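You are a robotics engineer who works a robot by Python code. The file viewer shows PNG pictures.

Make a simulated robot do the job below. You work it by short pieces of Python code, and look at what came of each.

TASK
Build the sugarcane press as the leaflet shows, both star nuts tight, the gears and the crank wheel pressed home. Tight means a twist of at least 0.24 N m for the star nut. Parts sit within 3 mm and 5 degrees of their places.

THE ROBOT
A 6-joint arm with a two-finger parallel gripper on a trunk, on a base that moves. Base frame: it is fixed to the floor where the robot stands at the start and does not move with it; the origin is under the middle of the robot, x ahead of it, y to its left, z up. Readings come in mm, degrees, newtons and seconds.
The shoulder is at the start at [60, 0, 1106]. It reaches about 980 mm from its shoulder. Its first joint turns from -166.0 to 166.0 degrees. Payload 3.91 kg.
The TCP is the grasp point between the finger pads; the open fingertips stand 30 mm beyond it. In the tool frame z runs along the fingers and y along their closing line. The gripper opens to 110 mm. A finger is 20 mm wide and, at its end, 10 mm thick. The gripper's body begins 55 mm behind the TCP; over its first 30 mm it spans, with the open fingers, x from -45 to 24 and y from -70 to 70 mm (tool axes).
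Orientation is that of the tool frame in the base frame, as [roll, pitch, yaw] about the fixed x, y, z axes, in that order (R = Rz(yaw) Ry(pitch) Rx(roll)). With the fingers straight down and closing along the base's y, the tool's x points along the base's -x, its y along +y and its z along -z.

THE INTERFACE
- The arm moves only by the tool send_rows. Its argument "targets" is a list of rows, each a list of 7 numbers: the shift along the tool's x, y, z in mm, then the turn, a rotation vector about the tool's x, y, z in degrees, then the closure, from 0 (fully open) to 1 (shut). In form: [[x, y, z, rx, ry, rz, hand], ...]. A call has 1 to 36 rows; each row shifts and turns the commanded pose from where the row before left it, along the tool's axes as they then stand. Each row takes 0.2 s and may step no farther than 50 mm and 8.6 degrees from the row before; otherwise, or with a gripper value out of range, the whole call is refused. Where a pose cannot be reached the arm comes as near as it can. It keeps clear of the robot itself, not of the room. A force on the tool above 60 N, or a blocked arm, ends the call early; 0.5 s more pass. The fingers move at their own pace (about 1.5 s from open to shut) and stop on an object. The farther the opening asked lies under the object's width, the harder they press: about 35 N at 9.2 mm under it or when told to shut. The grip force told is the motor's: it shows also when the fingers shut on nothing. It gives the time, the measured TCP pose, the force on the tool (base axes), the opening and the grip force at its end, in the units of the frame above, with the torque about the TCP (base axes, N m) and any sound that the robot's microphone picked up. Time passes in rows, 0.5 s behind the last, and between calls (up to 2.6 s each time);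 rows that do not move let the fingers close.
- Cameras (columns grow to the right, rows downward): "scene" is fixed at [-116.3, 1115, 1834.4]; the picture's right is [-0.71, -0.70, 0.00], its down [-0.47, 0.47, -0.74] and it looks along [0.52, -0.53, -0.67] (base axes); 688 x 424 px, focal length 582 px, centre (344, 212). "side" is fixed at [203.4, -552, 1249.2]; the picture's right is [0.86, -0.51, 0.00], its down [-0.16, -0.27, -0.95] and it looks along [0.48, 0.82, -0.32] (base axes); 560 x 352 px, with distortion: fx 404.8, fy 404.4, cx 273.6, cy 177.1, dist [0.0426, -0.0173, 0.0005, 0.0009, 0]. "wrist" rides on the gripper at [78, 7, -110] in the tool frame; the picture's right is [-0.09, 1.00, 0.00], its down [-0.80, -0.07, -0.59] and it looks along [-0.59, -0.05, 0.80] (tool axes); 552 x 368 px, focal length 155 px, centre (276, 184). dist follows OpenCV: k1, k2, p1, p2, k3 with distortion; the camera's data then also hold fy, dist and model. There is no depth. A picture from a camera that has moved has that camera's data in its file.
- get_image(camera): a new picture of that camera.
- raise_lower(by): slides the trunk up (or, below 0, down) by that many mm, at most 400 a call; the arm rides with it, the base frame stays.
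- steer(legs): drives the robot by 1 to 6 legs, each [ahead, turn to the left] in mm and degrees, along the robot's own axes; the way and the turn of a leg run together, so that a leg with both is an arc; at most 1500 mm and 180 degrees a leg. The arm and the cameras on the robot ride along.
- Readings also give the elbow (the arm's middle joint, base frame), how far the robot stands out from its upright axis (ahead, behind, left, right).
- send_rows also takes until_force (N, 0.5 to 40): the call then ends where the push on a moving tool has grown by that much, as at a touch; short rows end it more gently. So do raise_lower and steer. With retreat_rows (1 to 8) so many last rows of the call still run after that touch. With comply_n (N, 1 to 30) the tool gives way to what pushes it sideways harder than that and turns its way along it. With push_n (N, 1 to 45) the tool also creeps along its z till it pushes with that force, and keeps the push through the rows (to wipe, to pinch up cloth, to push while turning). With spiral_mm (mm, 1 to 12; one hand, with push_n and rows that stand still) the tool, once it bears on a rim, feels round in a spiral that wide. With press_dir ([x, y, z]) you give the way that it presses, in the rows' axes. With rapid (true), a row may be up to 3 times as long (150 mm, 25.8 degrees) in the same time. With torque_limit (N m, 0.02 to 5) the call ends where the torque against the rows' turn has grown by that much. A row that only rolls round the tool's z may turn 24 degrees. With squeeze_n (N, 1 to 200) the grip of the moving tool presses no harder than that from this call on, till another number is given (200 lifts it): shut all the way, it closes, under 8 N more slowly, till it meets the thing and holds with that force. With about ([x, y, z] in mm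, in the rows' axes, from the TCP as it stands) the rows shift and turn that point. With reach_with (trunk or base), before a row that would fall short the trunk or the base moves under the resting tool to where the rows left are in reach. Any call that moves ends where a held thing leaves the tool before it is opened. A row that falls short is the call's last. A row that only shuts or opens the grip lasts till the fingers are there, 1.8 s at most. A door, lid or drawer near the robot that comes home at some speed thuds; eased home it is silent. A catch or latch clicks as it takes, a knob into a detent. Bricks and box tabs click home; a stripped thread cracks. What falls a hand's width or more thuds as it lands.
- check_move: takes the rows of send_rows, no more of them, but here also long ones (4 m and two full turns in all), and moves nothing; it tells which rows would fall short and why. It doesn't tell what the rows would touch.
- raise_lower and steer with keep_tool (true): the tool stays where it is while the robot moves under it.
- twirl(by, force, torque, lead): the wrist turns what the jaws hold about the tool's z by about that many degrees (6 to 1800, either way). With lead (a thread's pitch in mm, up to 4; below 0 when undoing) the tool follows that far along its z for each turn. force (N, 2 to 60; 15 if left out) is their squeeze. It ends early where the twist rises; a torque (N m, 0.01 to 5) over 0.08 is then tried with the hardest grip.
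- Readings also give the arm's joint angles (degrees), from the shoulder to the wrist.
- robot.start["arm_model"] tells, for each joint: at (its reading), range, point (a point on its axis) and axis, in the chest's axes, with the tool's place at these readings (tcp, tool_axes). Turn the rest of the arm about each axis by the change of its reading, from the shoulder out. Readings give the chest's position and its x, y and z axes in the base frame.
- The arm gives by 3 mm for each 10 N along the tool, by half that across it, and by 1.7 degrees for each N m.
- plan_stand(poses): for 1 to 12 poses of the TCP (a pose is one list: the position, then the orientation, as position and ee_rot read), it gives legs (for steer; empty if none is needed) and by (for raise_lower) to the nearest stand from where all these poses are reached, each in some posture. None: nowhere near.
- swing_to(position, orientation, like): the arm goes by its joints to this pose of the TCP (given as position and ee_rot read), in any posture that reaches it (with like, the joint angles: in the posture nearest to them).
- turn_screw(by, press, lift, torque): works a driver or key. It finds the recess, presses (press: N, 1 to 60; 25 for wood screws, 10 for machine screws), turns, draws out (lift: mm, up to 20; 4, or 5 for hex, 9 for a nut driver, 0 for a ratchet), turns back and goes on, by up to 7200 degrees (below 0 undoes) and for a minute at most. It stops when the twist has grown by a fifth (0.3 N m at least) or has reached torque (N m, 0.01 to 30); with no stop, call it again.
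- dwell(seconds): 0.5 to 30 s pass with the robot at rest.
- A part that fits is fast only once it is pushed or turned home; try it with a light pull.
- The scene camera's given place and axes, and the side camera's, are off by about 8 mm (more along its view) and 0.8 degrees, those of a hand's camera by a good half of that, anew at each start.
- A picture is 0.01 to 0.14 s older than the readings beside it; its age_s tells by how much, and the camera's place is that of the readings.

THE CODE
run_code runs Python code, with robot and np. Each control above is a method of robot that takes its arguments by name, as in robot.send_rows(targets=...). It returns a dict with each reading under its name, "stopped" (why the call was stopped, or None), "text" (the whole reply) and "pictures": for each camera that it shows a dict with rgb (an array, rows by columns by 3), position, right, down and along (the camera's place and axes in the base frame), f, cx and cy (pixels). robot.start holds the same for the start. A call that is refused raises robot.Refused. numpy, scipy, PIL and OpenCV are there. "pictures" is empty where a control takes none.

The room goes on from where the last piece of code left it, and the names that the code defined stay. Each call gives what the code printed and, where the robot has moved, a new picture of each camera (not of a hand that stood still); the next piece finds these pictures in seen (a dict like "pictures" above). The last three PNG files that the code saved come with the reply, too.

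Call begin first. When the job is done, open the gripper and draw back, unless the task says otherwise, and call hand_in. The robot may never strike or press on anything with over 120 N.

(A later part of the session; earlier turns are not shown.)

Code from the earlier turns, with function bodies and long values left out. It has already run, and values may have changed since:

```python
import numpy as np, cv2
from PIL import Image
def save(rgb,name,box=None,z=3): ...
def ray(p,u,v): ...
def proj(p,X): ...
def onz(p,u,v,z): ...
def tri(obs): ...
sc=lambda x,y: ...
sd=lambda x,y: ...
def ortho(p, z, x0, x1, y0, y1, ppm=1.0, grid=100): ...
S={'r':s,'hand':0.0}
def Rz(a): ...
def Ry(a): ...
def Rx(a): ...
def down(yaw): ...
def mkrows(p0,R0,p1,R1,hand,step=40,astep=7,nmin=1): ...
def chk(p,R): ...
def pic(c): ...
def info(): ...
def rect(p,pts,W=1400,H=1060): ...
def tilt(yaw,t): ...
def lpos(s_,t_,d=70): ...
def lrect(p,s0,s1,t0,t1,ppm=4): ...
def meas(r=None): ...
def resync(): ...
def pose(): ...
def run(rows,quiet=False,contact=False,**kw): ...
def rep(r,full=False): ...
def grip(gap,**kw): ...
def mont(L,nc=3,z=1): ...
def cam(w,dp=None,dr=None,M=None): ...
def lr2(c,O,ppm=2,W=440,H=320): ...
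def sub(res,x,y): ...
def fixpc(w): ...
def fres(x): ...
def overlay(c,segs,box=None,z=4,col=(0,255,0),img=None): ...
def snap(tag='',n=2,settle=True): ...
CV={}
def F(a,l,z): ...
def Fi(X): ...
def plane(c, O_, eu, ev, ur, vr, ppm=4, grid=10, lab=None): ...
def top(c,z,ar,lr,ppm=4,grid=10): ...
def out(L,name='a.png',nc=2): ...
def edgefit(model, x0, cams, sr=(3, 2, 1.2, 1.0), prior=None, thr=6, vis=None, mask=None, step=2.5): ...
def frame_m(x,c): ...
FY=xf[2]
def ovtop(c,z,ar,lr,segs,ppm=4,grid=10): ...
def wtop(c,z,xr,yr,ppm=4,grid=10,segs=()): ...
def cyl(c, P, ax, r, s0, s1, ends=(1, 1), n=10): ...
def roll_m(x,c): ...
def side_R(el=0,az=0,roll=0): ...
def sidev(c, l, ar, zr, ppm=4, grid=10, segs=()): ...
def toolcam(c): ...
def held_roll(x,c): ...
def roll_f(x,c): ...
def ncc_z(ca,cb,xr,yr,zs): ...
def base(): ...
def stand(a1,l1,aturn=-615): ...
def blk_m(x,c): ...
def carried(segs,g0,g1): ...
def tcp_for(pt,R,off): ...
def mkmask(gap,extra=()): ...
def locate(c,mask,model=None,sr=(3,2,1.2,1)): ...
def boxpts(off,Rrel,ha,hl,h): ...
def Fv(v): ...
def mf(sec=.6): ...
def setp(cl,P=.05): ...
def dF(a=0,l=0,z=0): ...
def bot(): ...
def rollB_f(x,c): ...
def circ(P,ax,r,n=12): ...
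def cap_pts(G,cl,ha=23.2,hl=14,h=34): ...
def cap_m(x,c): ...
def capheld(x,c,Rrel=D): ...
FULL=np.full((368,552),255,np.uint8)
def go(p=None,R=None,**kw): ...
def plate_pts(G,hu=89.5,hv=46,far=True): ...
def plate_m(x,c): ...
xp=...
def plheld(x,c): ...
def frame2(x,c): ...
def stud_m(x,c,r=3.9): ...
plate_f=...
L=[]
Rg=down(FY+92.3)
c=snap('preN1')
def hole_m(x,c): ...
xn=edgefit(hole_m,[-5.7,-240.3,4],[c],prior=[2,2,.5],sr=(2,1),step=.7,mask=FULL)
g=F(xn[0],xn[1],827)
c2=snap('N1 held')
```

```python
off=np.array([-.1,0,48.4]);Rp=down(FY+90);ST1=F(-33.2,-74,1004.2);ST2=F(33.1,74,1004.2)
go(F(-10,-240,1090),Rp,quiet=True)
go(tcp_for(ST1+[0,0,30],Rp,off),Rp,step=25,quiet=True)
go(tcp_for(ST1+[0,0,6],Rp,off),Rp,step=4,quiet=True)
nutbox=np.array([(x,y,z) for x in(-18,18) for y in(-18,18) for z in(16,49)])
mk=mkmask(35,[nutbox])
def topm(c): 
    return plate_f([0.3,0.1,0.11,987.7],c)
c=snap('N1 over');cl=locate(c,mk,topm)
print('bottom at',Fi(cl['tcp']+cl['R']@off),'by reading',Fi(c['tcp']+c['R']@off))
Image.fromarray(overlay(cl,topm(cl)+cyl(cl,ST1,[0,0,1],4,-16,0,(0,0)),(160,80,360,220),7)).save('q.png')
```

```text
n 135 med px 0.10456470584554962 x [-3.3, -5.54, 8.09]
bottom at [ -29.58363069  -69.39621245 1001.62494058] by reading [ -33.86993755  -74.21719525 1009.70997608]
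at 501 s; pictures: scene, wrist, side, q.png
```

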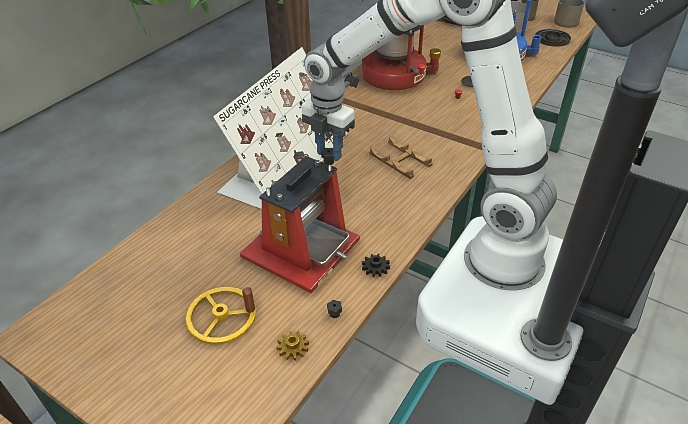

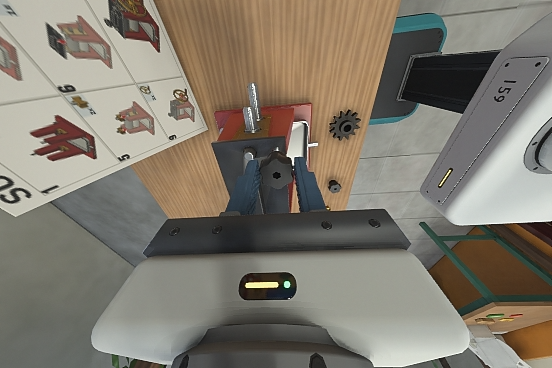

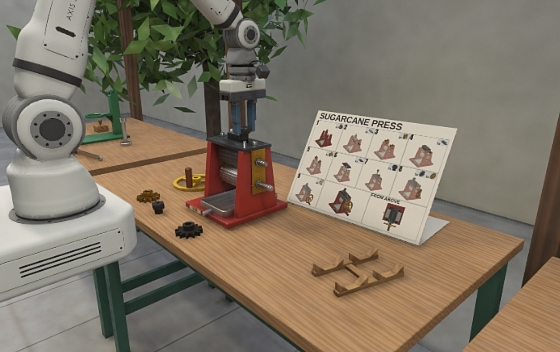

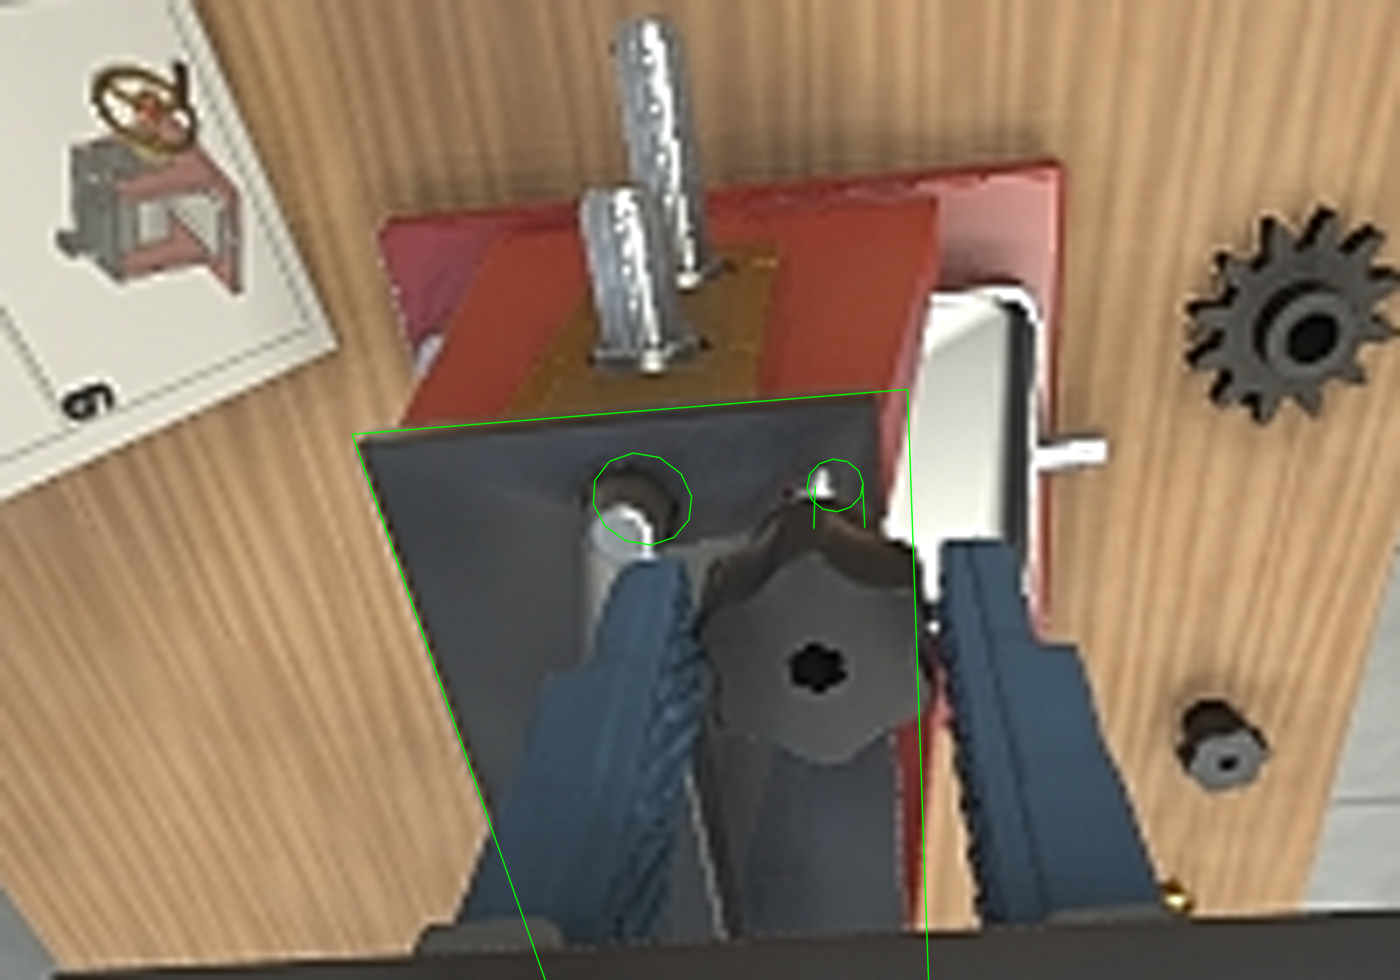

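```python
im1=overlay(c,topm(c)+cyl(c,ST1,[0,0,1],4,-16,0,(0,0)),(200,110,320,200),8)
setp(c)
go(tcp_for(ST1+[0,0,3],Rp,off),Rp,step=2,quiet=True)
r=go(d=[0,0,-14],step=.7,until_force=4);print(mf(),bot())
c=snap('N1 on');print('by reading',Fi(c['tcp']+c['R']@off))
out([im1,overlay(c,topm(c),(200,110,320,200),8)],'q.png',1)
```

```text
t 503.3 pos [671.0, 364.9, 1052.5] rot [-179.9, -0.1, -79.3] F [0.6, 0.0, 1.4] T [-0.04, -0.03, -0.01] gap 34.8 gf 35.3 | stop: stopped in row 6: the force on the tool changed by as much as was asked; the commanded pose now lies on the row's line, as far along as the tool got
[-0.66913804 -0.19762158  0.73      ] [ -31.8  -73.8 1004.1]
by reading [ -32.34656588  -73.88727665 1004.08228147]
at 504 s; pictures: scene, wrist, side, q.png
```

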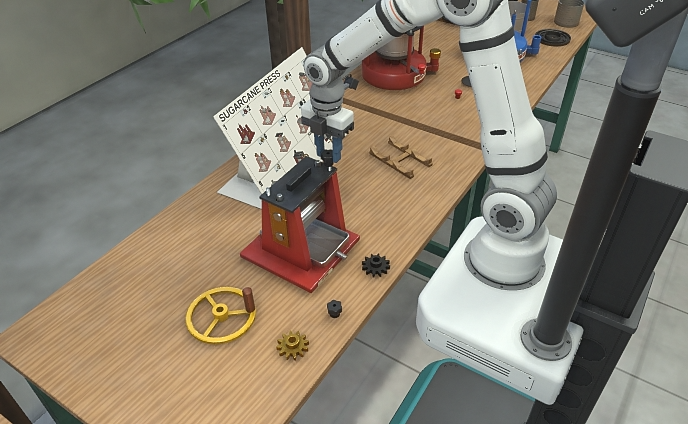

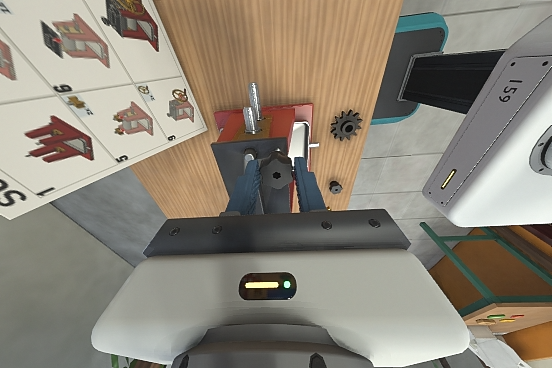

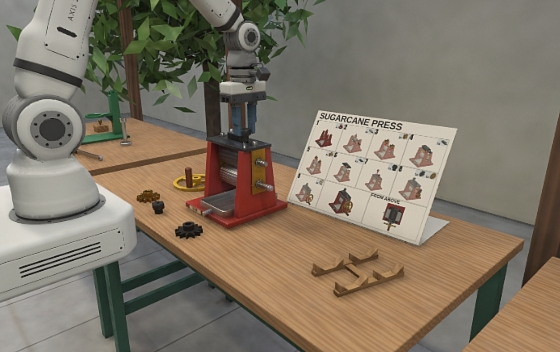

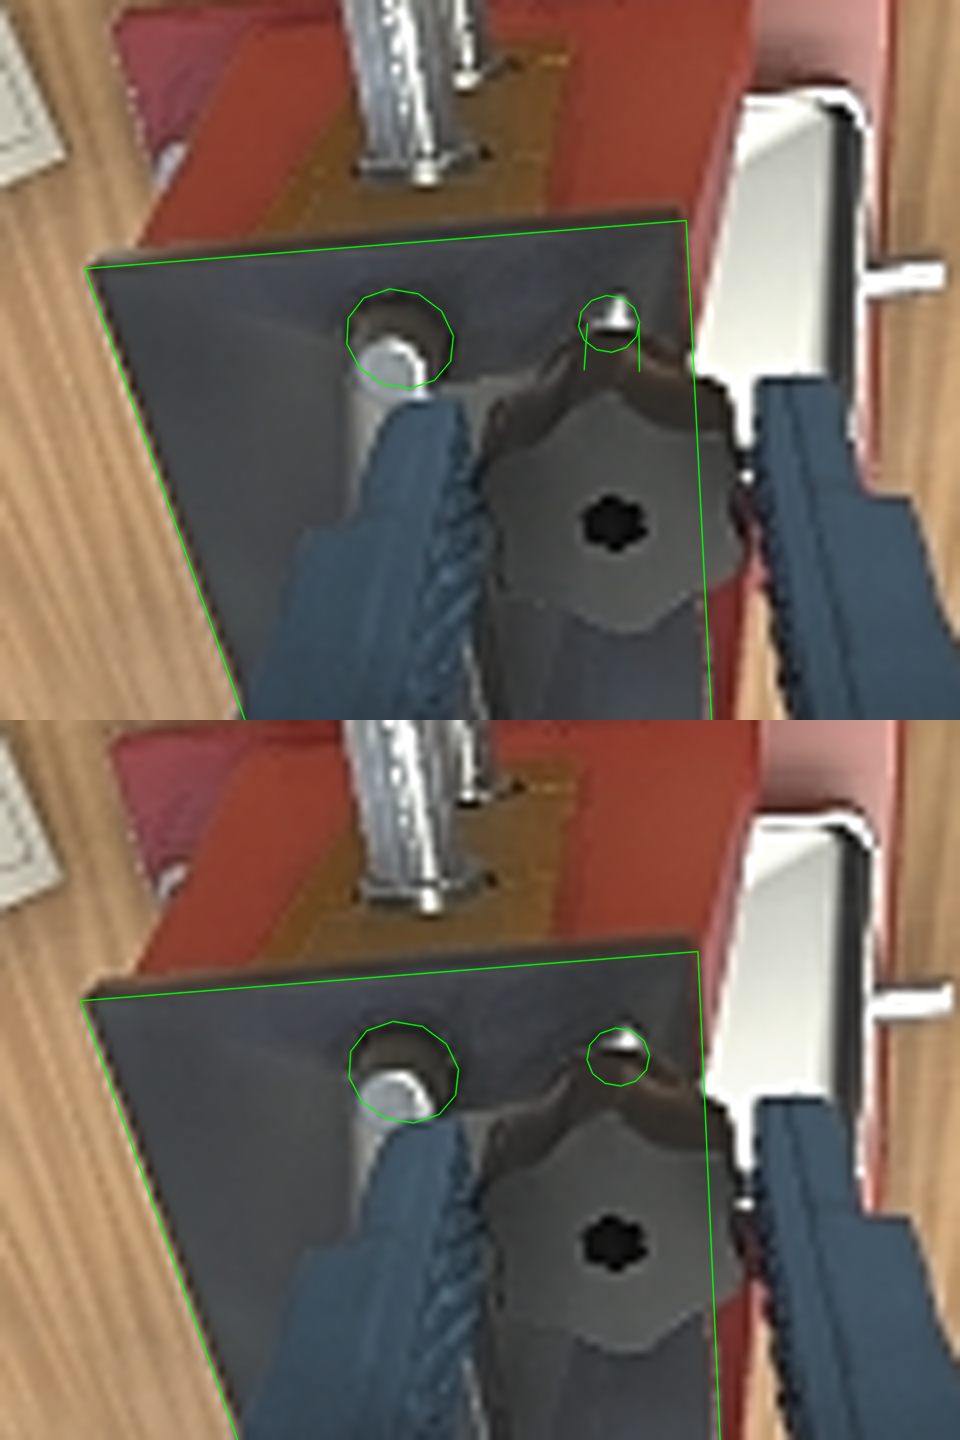

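```python
go(d=dF(0,0,2),quiet=True);go(d=dF(-.9,0,0),quiet=True)
r=go(d=[0,0,-8],step=.5,until_force=5);print(mf(),bot())
r=run([[0,0,0,0,0,0,1]]*6,push_n=6);print(bot())
c=snap('N1 on');print('by reading',Fi(c['tcp']+c['R']@off),S['r']['mean force'])
```

```text
t 508.1 pos [670.0, 363.4, 1052.5] rot [-179.8, -0.2, -79.2] F [2.1, -2.6, 0.7] T [-0.09, -0.1, -0.01] gap 34.8 gf 35.1 | stop: stopped in row 11: the force on the tool changed by as much as was asked; the commanded pose now lies on the row's line, as far along as the tool got
[ 1.16957268 -2.50481531  1.3       ] [ -33.   -75.2 1004.1]
t 510.1 pos [669.9, 363.4, 1052.3] rot [-179.7, -0.3, -79.2] F [1.6, -3.2, 5.7] T [-0.14, -0.08, 0.05] gap 34.8 gf 34.3 | stop: None
   > mean force: [1.97, -2.46, 4.2]
[ -33.   -75.2 1003.9]
by reading [ -33.39965927  -75.39057169 1003.61814906] [1.32, -2.55, 5.14]
at 511 s; pictures: scene, wrist, side
```

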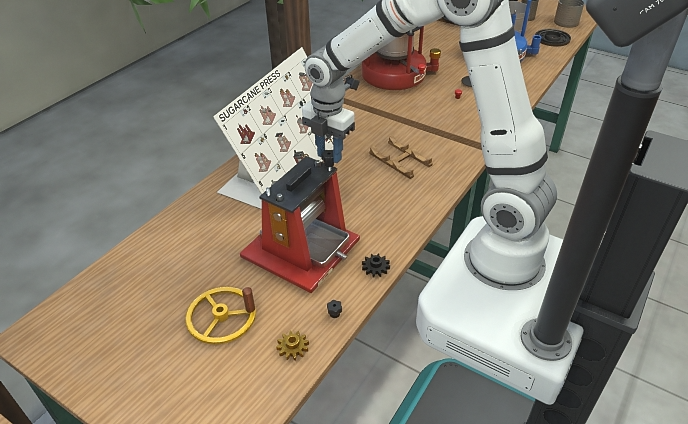

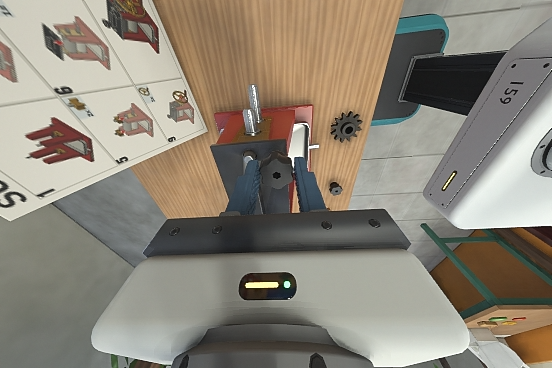

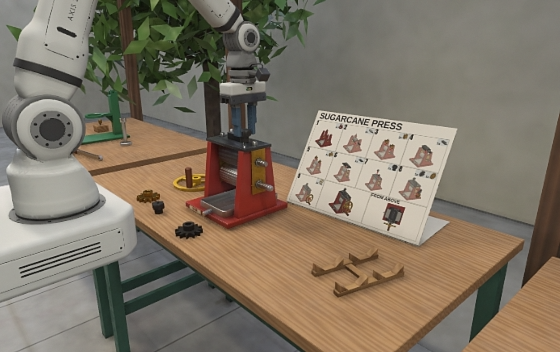

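```python
def ease(k=0.25,n=2,axial=False):
    for i in range(n):
        f=mf();zt=Fv(S['R'][:,2]);fl=f if axial else f-zt*(f@zt)
        if np.linalg.norm(fl)<0.8: break
        go(d=dF(*(fl*k)),quiet=True,contact=True)
    f=mf();print('eased',f.round(1),S['r']['wrist_torque'])
ease()
z0=meas()[0][2]
for i in range(3):
    r=run([[0,0,0,0,0,10,1]]*8,push_n=6,torque_limit=0.3);print(bot())
    if r['stopped']: break
info()
```

```text
eased [ 0.2 -0.6 -0.2] [0.02, -0.01, 0.01]
t 515.3 pos [667.8, 363.8, 1039.4] rot [179.7, -0.2, -159.5] F [-6.8, 2.2, 6.2] T [-0.03, -0.03, 0.04] gap 34.8 gf 35.2 | stop: None
[-35.4 -74.1 991. ]
t 517.3 pos [670.4, 365.1, 1039.2] rot [-179.9, -0.4, 120.6] F [-4.1, 7.1, 5.4] T [0.36, -0.02, 0.03] gap 34.8 gf 35.2 | stop: None
[-32.6 -73.3 990.8]
t 519.6 pos [673.1, 364.9, 1040.7] rot [-179.9, -0.6, 40.4] F [1.8, 7.9, 7.2] T [0.17, -0.05, 0.05] gap 34.8 gf 35.1 | stop: None
[-29.6 -73.9 992.3]
{'joint angles': [2.6, 17.4, 0.0, 116.9, 0.5, 45.3, 148.2], 'elbow': [381.5, 318.3, 1478.1], 'trunk travel left (down, up)': [-531.0, 79.0], 'robot x, y, heading': [167.7, 279.1, 11.6], 'chest position': [170.8, 281.2, 1106.0], 'stands out': [605.0, 260.0, 263.0, 263.0]}
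at 520 s; pictures: scene, wrist, side
```

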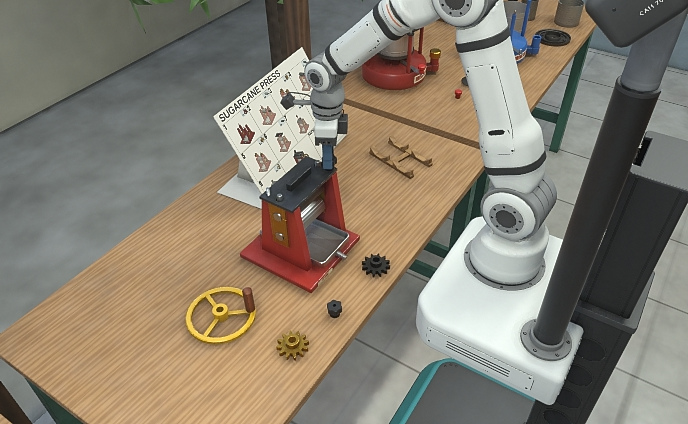

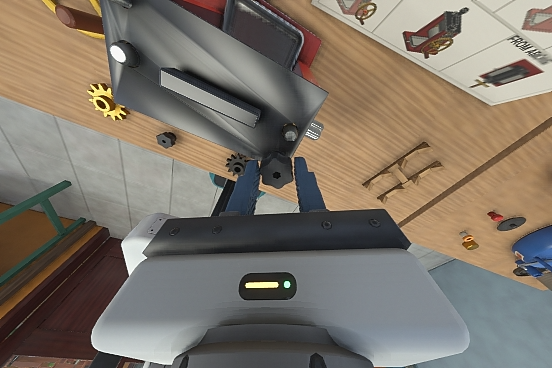

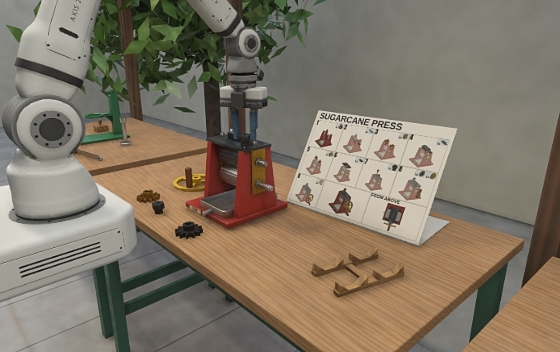

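```python
c0_=snap('N1 t')
xh=edgefit(lambda x,c:[circ([x[0],x[1],16.3],[0,0,1],x[2])],[-1,0,4],[toolcam(c0_)],prior=[3,3,.5],sr=(3,2,1),step=.7,mask=FULL)
grip(48);print(mf())
resync()
go(d=[0,0,25],step=8,until_force=5)
go(ST1+[0,0,62],down(FY-60),quiet=True)
c1=snap('N1 a')
go(ST1+[0,0,62],down(FY+20),quiet=True)
go(ST1+[0,0,62],down(FY+100),quiet=True)
c2=snap('N1 b')
def hole3(x,c): return [circ(F(x[0],x[1],x[2]),[0,0,1],3.9)]
xn=edgefit(hole3,[-33.2,-74,1023],[c1,c2],prior=[3,3,3],sr=(3,2,1),step=.7,mask=FULL)
out([overlay(c,hole3(xn,c),(235,120,315,210),7) for c in(c0_,c1,c2)],'p.png',3)
```

```text
n 24 med px 0.1107469966561154 x [-1.52, 0.05, 3.89]
t 521.9 pos [673.3, 365.0, 1040.5] rot [-180.0, -0.4, 40.0] F [-0.4, 0.2, 0.0] T [0.04, 0.01, 0.0] gap 47.7 gf 0.1 | stop: None
   > mean force: [-0.14, 0.16, 0.06]
[ 0.24447893 -0.1588397   0.05      ]
t 523.9 pos [669.7, 363.2, 1062.3] rot [180.0, 0.1, 40.6] F [0.7, -0.1, 0.4] T [-0.02, 0.0, -0.01] gap 47.7 gf 0.1 | stop: None
  (off by [-3.5 -1.8 -3.2] )
n 48 med px 0.10233223232729913 x [-33.37, -74.03, 1021.76]
at 534 s; pictures: scene, wrist, side, p.png
```

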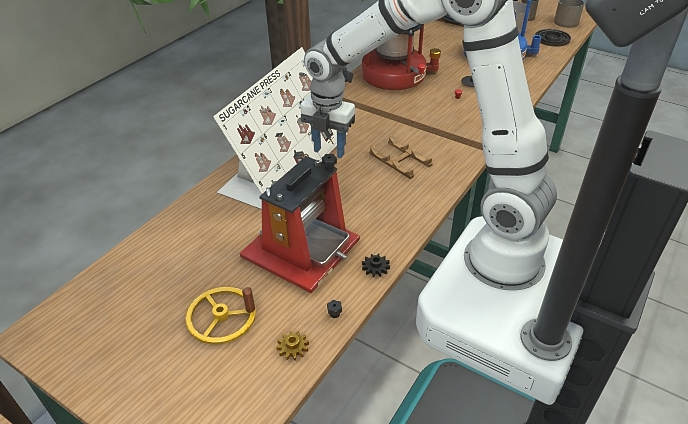

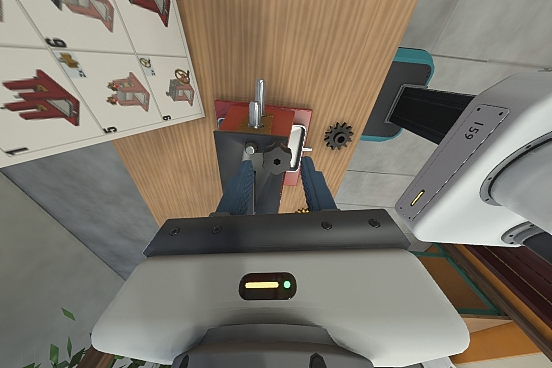

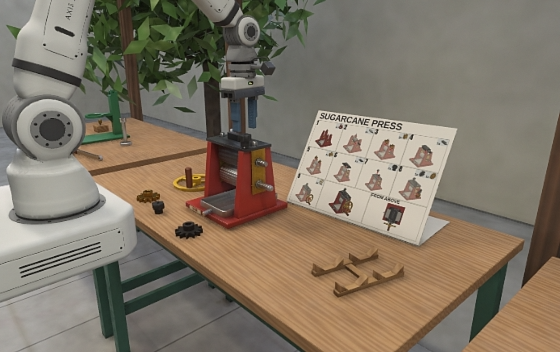

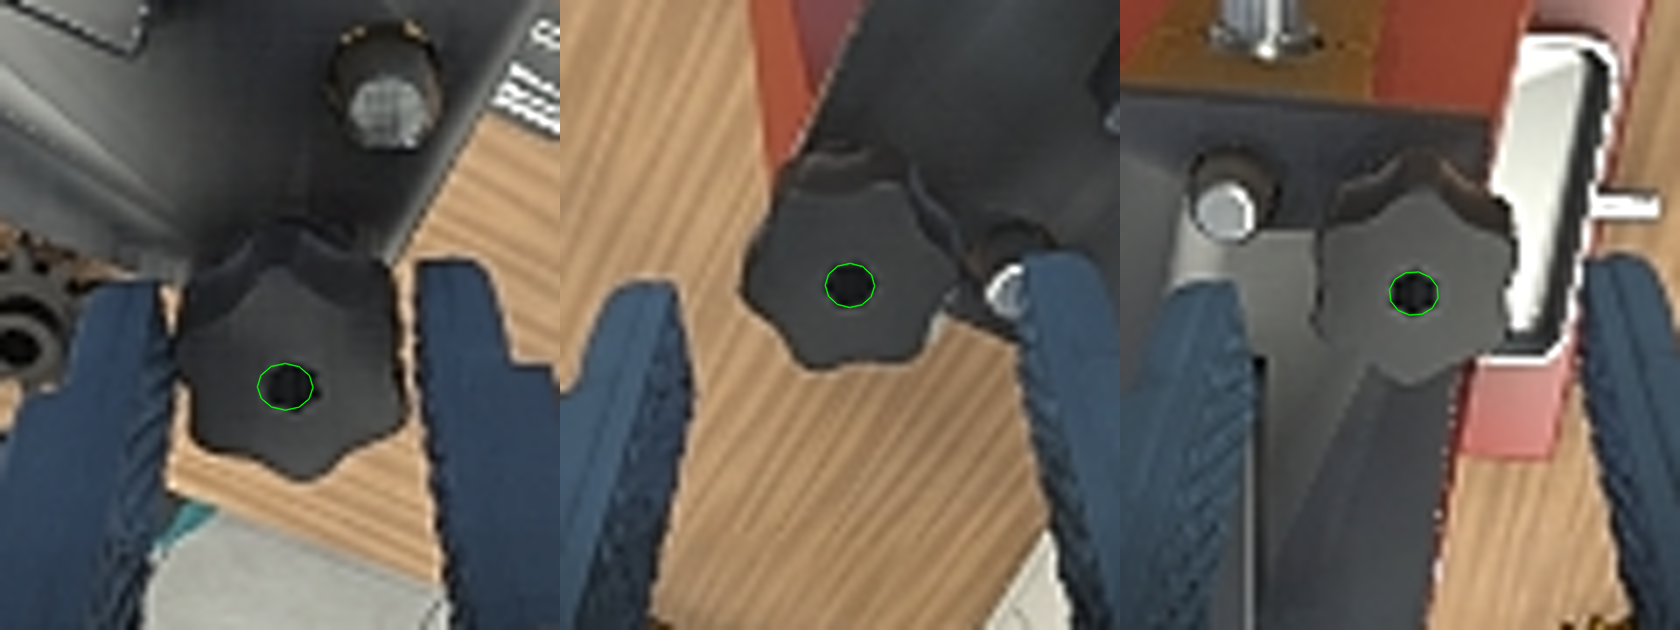

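```python
NP=F(-33.3,-74,1036)
go(NP+[0,0,20],down(FY+70),quiet=True)
go(NP,down(FY+70),step=4,until_force=4)
c=snap('pre twirl');print(Fi(c['tcp']))
xh=edgefit(lambda x,c_:[circ([x[0],x[1],c['tcp'][2]-1021.8],[0,0,1],x[2])],[0,0,4],[toolcam(c)],prior=[3,3,.5],sr=(3,2,1),step=.7,mask=FULL)
go(d=S['R']@[xh[0],xh[1],0],quiet=True)
grip(0,squeeze_n=15);print(mf(),S['r']['wrist_torque'])
r=rep(robot.twirl(by=720,force=15,torque=0.35,lead=1.25),True);resync()
```

```text
t 536.5 pos [668.3, 363.9, 1035.0] rot [179.9, 0.0, -99.0] F [0.1, -0.1, 0.6] T [0.01, 0.01, 0.03] gap 47.7 gf 0.0 | stop: None
[ -34.5468312   -74.22468695 1034.71392837]
n 24 med px 0.15976538747073094 x [-0.73, -0.96, 4.02]
t 538.8 pos [669.2, 363.9, 1036.5] rot [179.9, 0.0, -99.0] F [-0.1, -0.2, 1.0] T [0.03, -0.04, 0.0] gap 34.6 gf 13.1 | stop: None
   > mean force: [-0.07, 0.04, 0.33]
[-0.0639309   0.14461273  0.85      ] [-0.01, -0.02, -0.01]
clock: 580.5
position: [671.6, 364.4, 1034.5]
ee_rot: [-179.4, 0.1, 80.4]
ft_force: [0.3, 1.2, -0.3]
mean force: [0.01, -0.07, -0.31]
wrist_torque: [-0.01, -0.03, 0.03]
finger_gap: 53.8
gripper_force: 0.0
joint angles: [2.5, 18.2, 0.0, 116.8, 0.0, 45.5, 108.7]
elbow: [387.9, 319.4, 1474.6]
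trunk travel left (down, up): [-531.0, 79.0]
robot x, y, heading: [167.7, 279.1, 11.6]
stands out: [569.0, 260.0, 263.0, 263.0]
chest position: [169.5, 282.0, 1105.9]
chest axes: [[0.9797, 0.2006, -0.0001], [-0.2006, 0.9797, 0.0], [0.0001, 0.0, 1.0]]
fingers rolled: 720.0
strokes: 5
at 581 s; pictures: scene, wrist, side
```

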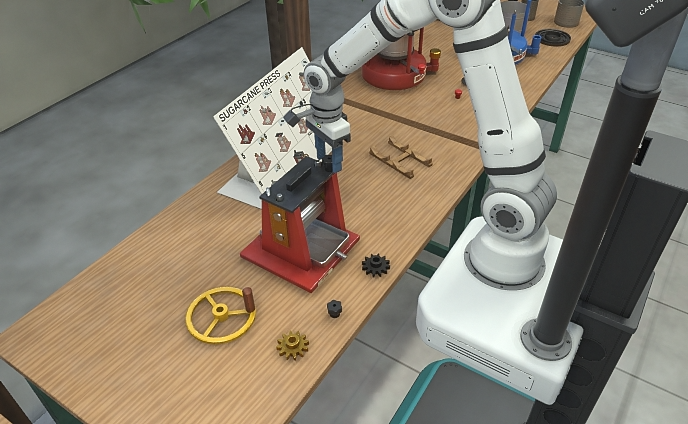

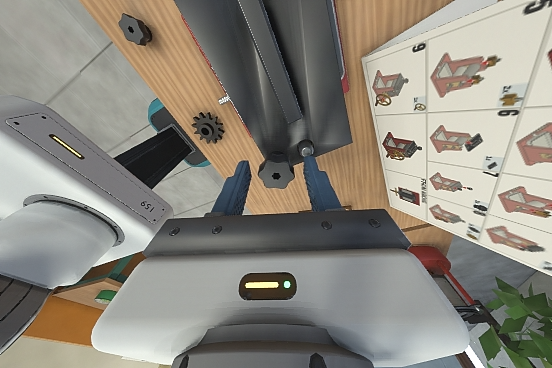

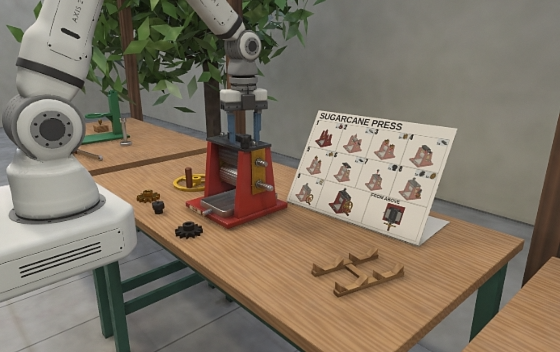

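```python
def yawnow():
    R=S['R'];y=np.degrees(np.arctan2(-R[1,0],-R[0,0]))-FY;return (y+180)%360-180
def turnto(p,yaw,**kw):
    y0=yawnow();n=int(np.ceil(abs(yaw-y0)/100));p0=S['p'].copy()
    for i in range(1,max(n,1)+1): go(p0+(np.array(p)-p0)*i/max(n,1),down(FY+y0+(yaw-y0)*i/max(n,1)),quiet=True,**kw)
def nutz(ST,z0):
    go(d=[0,0,22],step=8,quiet=True,until_force=5)
    turnto(ST+[0,0,55],-90);c1=snap('N a')
    turnto(ST+[0,0,55],90);c2=snap('N b')
    q=Fi(ST)
    xn=edgefit(hole3,[q[0],q[1],z0],[c1,c2],prior=[3,3,3],sr=(3,2,1),step=.7,mask=FULL)
    out([overlay(c,hole3(xn,c),(235,110,315,200),7) for c in(c1,c2)],'p.png',2)
    return xn
xn=nutz(ST1,1020.5)
```

```text
n 14 med px 0.24923040354167084 x [-32.77, -73.2, 1016.73]
at 590 s; pictures: scene, wrist, side, p.png
```

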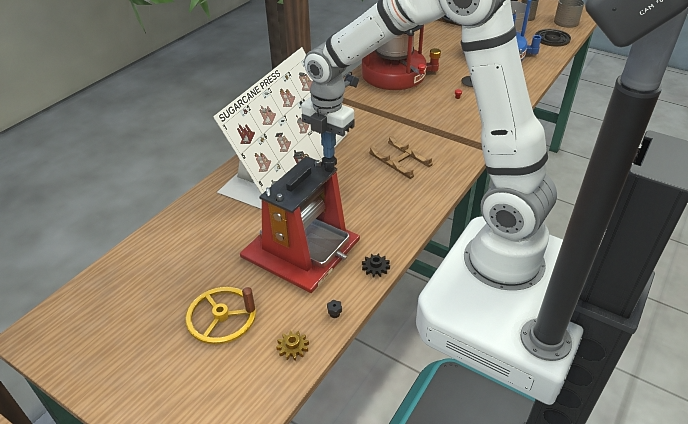

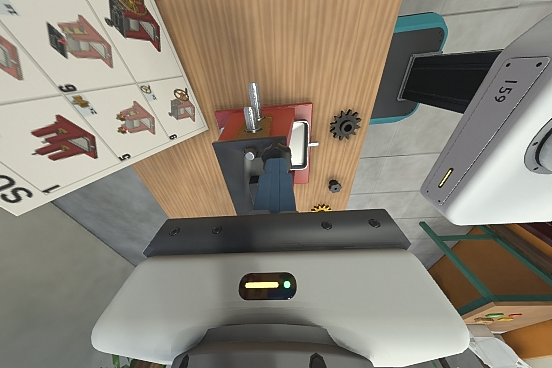

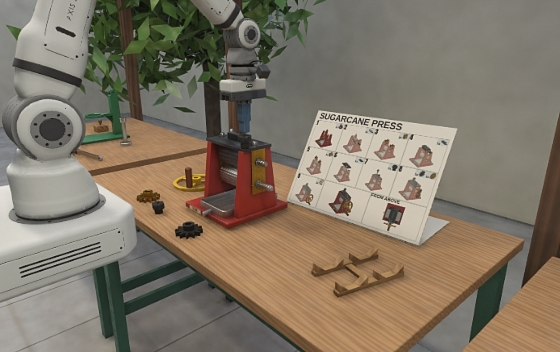

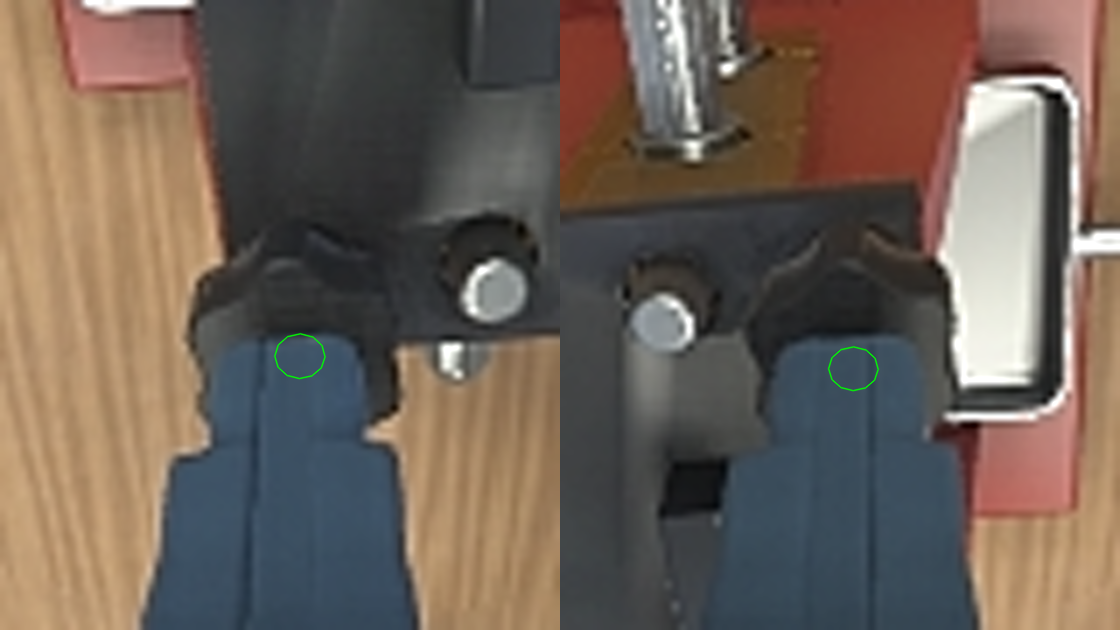

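```python
grip(52,squeeze_n=200)
def nutz(ST,z0,rise=True):
    S['hand']=1-52/110
    if rise: go(d=[0,0,22],step=8,quiet=True,until_force=5)
    ys=(90,-90) if yawnow()>0 else (-90,90)
    turnto(ST+[0,0,55],ys[0]);c1=snap('N a')
    turnto(ST+[0,0,55],ys[1]);c2=snap('N b')
    q=Fi(ST)
    xn=edgefit(hole3,[q[0],q[1],z0],[c1,c2],prior=[3,3,3],sr=(3,2,1),step=.7,mask=FULL)
    out([overlay(c,hole3(xn,c),(235,110,315,200),7) for c in(c1,c2)],'p.png',2)
    return xn
xn=nutz(ST1,1020.5,False)
```

```text
t 591.6 pos [670.4, 363.6, 1059.4] rot [-179.7, 0.1, -79.2] F [0.0, 0.9, 0.8] T [-0.01, 0.01, 0.03] gap 51.9 gf 0.2 | stop: None
   > mean force: [-0.37, -0.03, 0.35]
n 48 med px 0.12243309239679602 x [-33.09, -74.01, 1019.42]
at 599 s; pictures: scene, wrist, side, p.png
```

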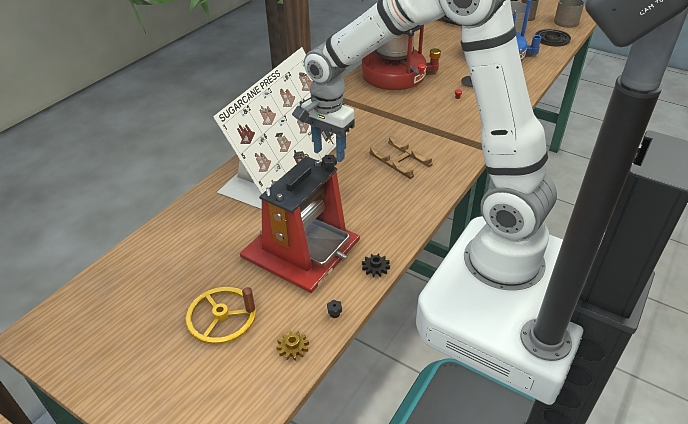

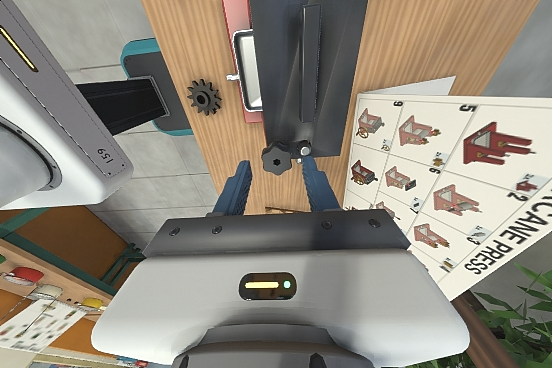

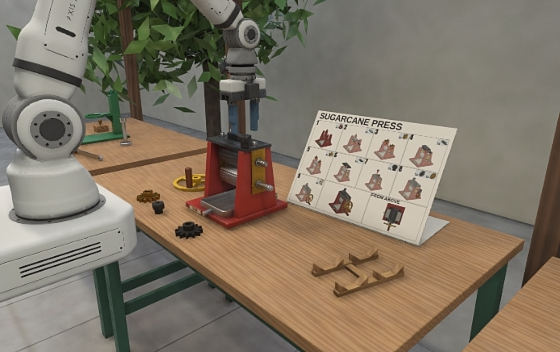

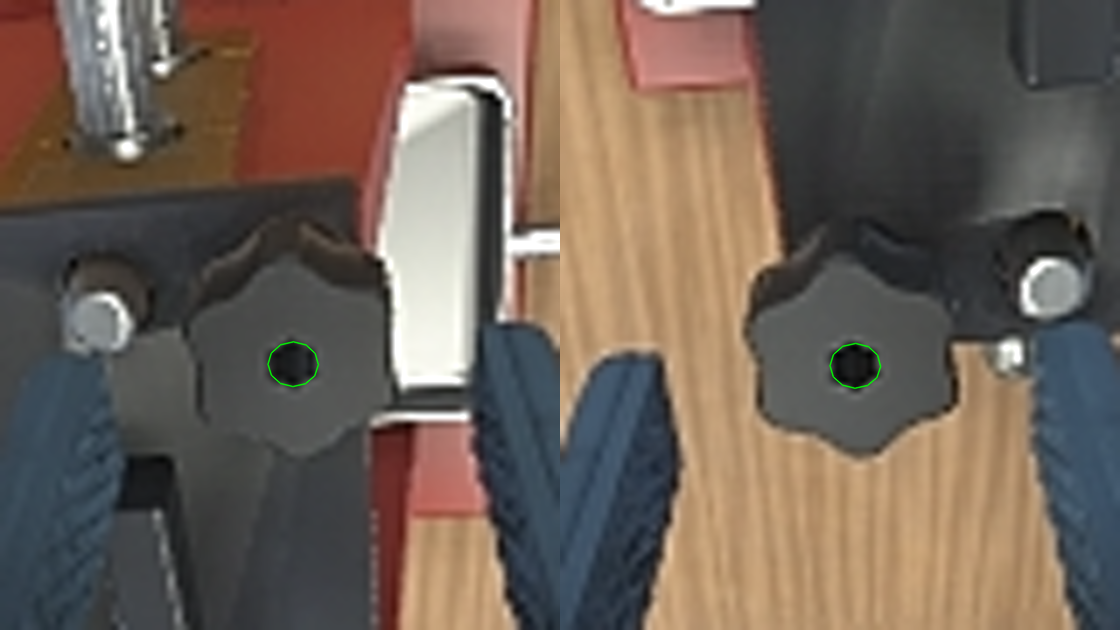

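```python
def onnut(ST,ztop,yaw=70):
    NP=np.array([ST[0],ST[1],ztop+15])
    S['hand']=1-48/110
    turnto(NP+[0,0,22],yaw)
    go(NP,down(FY+yaw),step=4,until_force=4,quiet=True)
    c=snap('pre twirl');print(Fi(c['tcp']))
    xh=edgefit(lambda x,c_:[circ([x[0],x[1],c['tcp'][2]-ztop],[0,0,1],x[2])],[0,0,4],[toolcam(c)],prior=[3,3,.5],sr=(3,2,1),step=.7,mask=FULL)
    go(d=S['R']@[xh[0],xh[1],0],quiet=True)
    grip(0,squeeze_n=15);print(mf(),S['r']['wrist_torque'])
def tw(by,**kw):
    r=rep(robot.twirl(by=by,**kw));resync();S['hand']=1-r['finger_gap']/110;return r
onnut(ST1,1019.5)
r=tw(900,force=15,torque=0.35,lead=1.25)
```

```text
[ -33.85761459  -73.6140507  1034.99014014]
n 24 med px 0.11383673971076626 x [0.12, -0.67, 3.98]
t 608.5 pos [670.0, 364.1, 1035.9] rot [180.0, 0.0, -99.1] F [-1.0, 0.2, 0.5] T [0.03, -0.01, 0.01] gap 34.7 gf 12.4 | stop: None
   > mean force: [-0.68, -0.31, 0.07]
[-0.42755092  0.00045837  0.04      ] [0.0, 0.02, 0.0]
t 655.5 pos [669.7, 364.8, 1033.5] rot [-180.0, -0.6, -153.8] F [-0.2, -0.4, 0.3] T [-0.02, 0.02, 0.05] gap 53.6 gf 0.0 | stop: the twist at the wrist rose to the torque asked for
   > mean force: [-0.08, 0.0, 0.03]
   > fingers rolled: 582.0
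   > strokes: 6
   > stopped: the twist at the wrist rose to the torque asked for
at 656 s; pictures: scene, wrist, side
```

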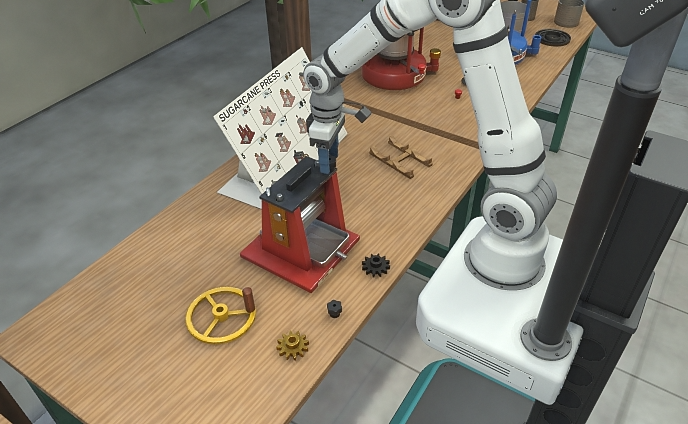

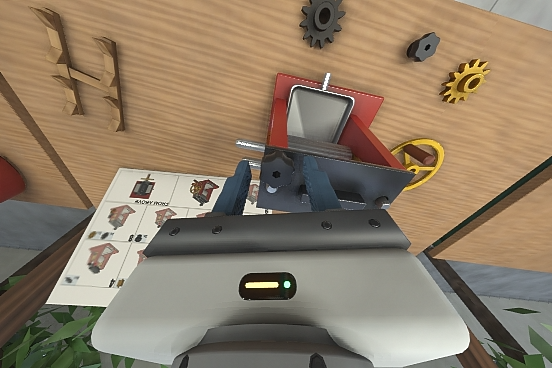

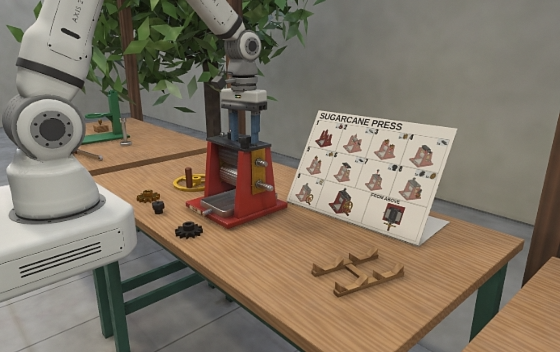

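```python
def tq(n=3):
    T=[]
    for i in range(n):
        r=robot.dwell(seconds=.5);S['r']=r;T.append(r['wrist_torque'])
    return np.mean(T,0)
def verify(lim=0.34,nmax=25,st=.4):
    grip(0,squeeze_n=200);ease()
    print('start',tq().round(2),S['r']['ee_rot'])
    for i in range(nmax):
        run([[0,0,0,0,0,st,1]],quiet=True,contact=True)
        T=tq();print(i,T.round(2),S['r']['ee_rot'][2],S['r']['mean force'])
        if T[2]>lim: break
    grip(50);resync()
verify()
```

```text
t 656.7 pos [671.0, 363.9, 1035.3] rot [-180.0, -0.6, -153.8] F [-0.3, -0.2, 1.2] T [-0.01, -0.02, -0.01] gap 33.6 gf 34.9 | stop: None
   > mean force: [0.04, 0.0, 0.48]
eased [-0.3 -0.1  0.5] [0.02, -0.02, 0.05]
start [0.01 0.02 0.  ] [-180.0, -0.6, -153.8]
0 [ 0.01 -0.01  0.15] -154.0 [-0.3, 0.28, 0.69]
1 [0.01 0.   0.18] -154.3 [-0.15, -0.56, 0.99]
2 [0.02 0.01 0.21] -154.6 [-0.56, -0.16, 1.01]
3 [ 0.01 -0.01  0.19] -155.0 [-0.38, -0.26, 0.22]
4 [0.01 0.01 0.18] -155.5 [0.05, -0.43, 1.0]
5 [-0.   -0.01  0.24] -156.1 [-0.21, -0.66, 0.75]
6 [ 0.01 -0.    0.16] -156.4 [-0.2, -0.28, 0.5]
7 [-0.    0.    0.16] -156.7 [0.01, -0.48, 0.98]
8 [-0.02  0.    0.19] -157.0 [-0.32, -0.09, 0.49]
9 [0.   0.02 0.21] -157.4 [-0.53, -0.35, 0.88]
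10 [ 0.01 -0.01  0.25] -158.1 [-0.63, 0.0, 0.58]
11 [0.   0.02 0.15] -158.4 [-0.38, -0.12, 1.02]
12 [-0.01  0.    0.18] -158.7 [-0.46, -0.33, 0.34]
13 [0.01 0.   0.17] -159.0 [-0.15, -0.52, 0.56]
14 [0.01 0.   0.25] -159.8 [1.74, 1.8, 0.51]
15 [0.01 0.   0.17] -160.1 [1.74, 2.33, 0.76]
16 [-0.02  0.    0.16] -160.4 [1.54, 1.94, 0.9]
17 [0.   0.01 0.16] -160.7 [1.79, 2.08, 0.8]
18 [-0.01  0.01  0.18] -161.1 [-0.63, -0.4, 0.79]
19 [-0.01  0.01  0.18] -161.5 [-0.03, -0.61, 0.91]
20 [-0.01 -0.01  0.19] -161.7 [-0.24, -0.28, 0.76]
21 [-0.01  0.    0.19] -162.2 [-0.65, -0.09, 0.58]
22 [ 0.02 -0.02  0.23] -162.8 [-0.09, -0.75, 0.52]
23 [ 0.   -0.02  0.17] -163.2 [2.01, 2.07, 0.55]
24 [-0.01  0.02  0.18] -163.4 [1.72, 2.04, 0.47]
t 706.6 pos [668.9, 363.4, 1033.3] rot [-179.9, -0.6, -164.1] F [-0.4, -0.3, -0.6] T [0.0, -0.05, -0.02] gap 50.1 gf 0.0 | stop: None
   > mean force: [0.36, 0.54, 0.35]
at 707 s; pictures: scene, wrist, side
```

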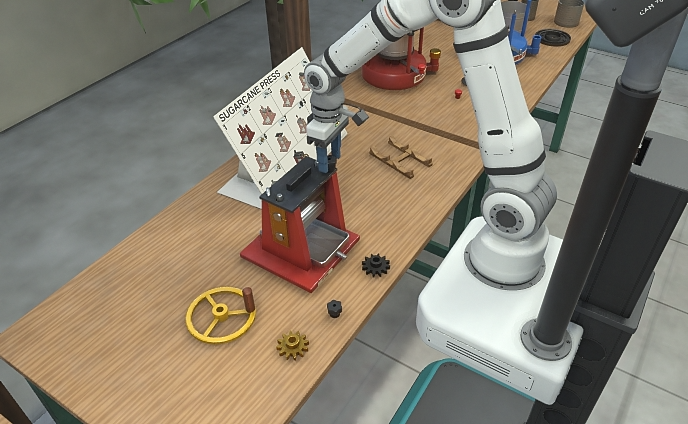

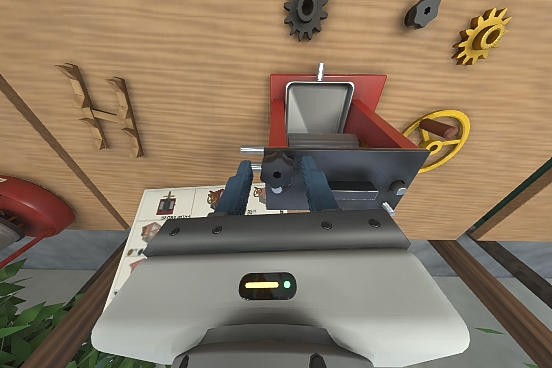

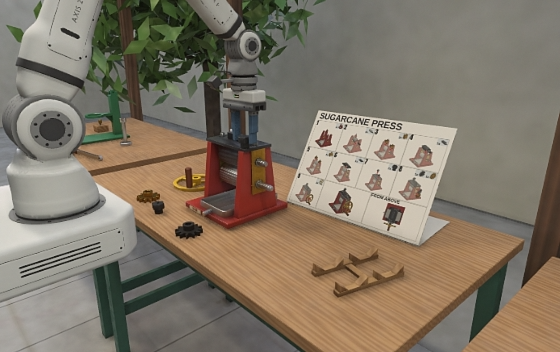

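```python
grip(0);ease()
ca=snap('v0')
r=run([[0,0,0,0,0,1,1]]*15,torque_limit=0.4);print(tq().round(2))
cb=snap('v1')
q=Fi(ST1)
out([top(c,1018,(q[0]-25,q[0]+25),(q[1]-25,q[1]+25),12,5) for c in(ca,cb)],'p.png')
```

```text
t 707.6 pos [668.9, 363.9, 1033.1] rot [180.0, -0.6, -164.1] F [-0.3, 1.7, 0.8] T [0.01, 0.0, -0.01] gap 34.1 gf 34.9 | stop: None
   > mean force: [-0.07, 0.58, 0.17]
eased [-0.6  0.1  1. ] [0.02, 0.03, 0.0]
t 711.2 pos [669.7, 363.4, 1034.9] rot [179.9, -0.6, -164.6] F [0.3, -0.7, 0.5] T [0.03, 0.03, -0.13] gap 34.1 gf 35.0 | stop: stopped in row 3: the torque grew by the amount asked; the commanded pose is now the measured one
[ 0.02  0.02 -0.06]
at 713 s; pictures: scene, wrist, side, p.png
```

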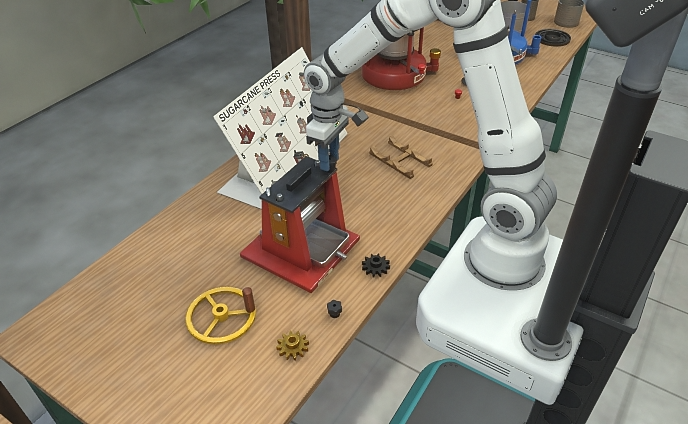

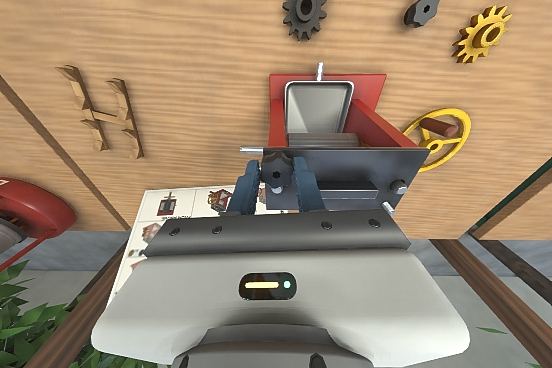

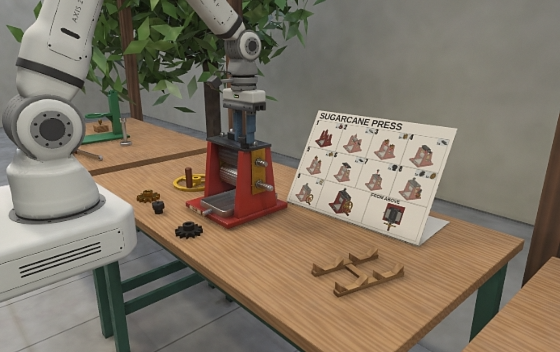

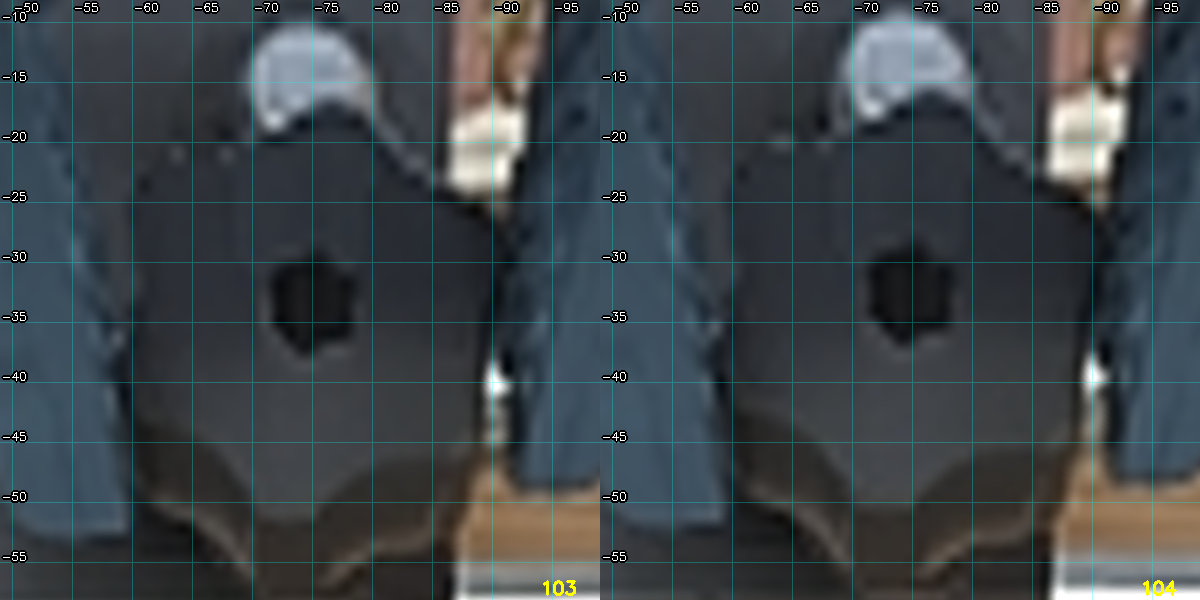

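```python
for lim in (0.25,0.32,0.4):
    grip(45,quiet=True);grip(0,quiet=True);T0=tq();y0=S['r']['ee_rot'][2]
    r=run([[0,0,0,0,0,.1,1]]*36,torque_limit=lim)
    print(lim,'T0',T0.round(2),'turned',round(y0-r['ee_rot'][2],2),[robot.dwell(seconds=.5)['wrist_torque'][2] for i in range(5)])
```

```text
t 721.8 pos [670.0, 363.4, 1034.5] rot [179.9, -0.7, -165.4] F [-0.5, -0.4, 1.0] T [-0.02, 0.02, -0.05] gap 33.7 gf 34.9 | stop: stopped in row 18: the torque grew by the amount asked; the commanded pose is now the measured one
0.25 T0 [ 0.03 -0.    0.01] turned 1.0 [-0.08, -0.09, -0.07, -0.02, -0.09]
t 733.3 pos [671.3, 364.0, 1032.6] rot [179.9, -0.9, -166.4] F [-0.5, 0.8, 0.0] T [-0.01, 0.03, 0.0] gap 34.0 gf 35.2 | stop: stopped in row 19: the torque grew by the amount asked; the commanded pose is now the measured one
0.32 T0 [ 0.   -0.02 -0.  ] turned 1.1 [-0.06, -0.03, -0.01, -0.04, 0.0]
t 743.5 pos [671.2, 364.3, 1032.5] rot [179.8, -0.9, -167.2] F [-1.8, -0.7, 1.0] T [0.04, -0.02, -0.04] gap 33.9 gf 34.8 | stop: stopped in row 16: the torque grew by the amount asked; the commanded pose is now the measured one
0.4 T0 [0.01 0.   0.01] turned 0.9 [0.0, -0.05, -0.03, 0.0, -0.04]
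at 746 s; pictures: scene, wrist, side
```

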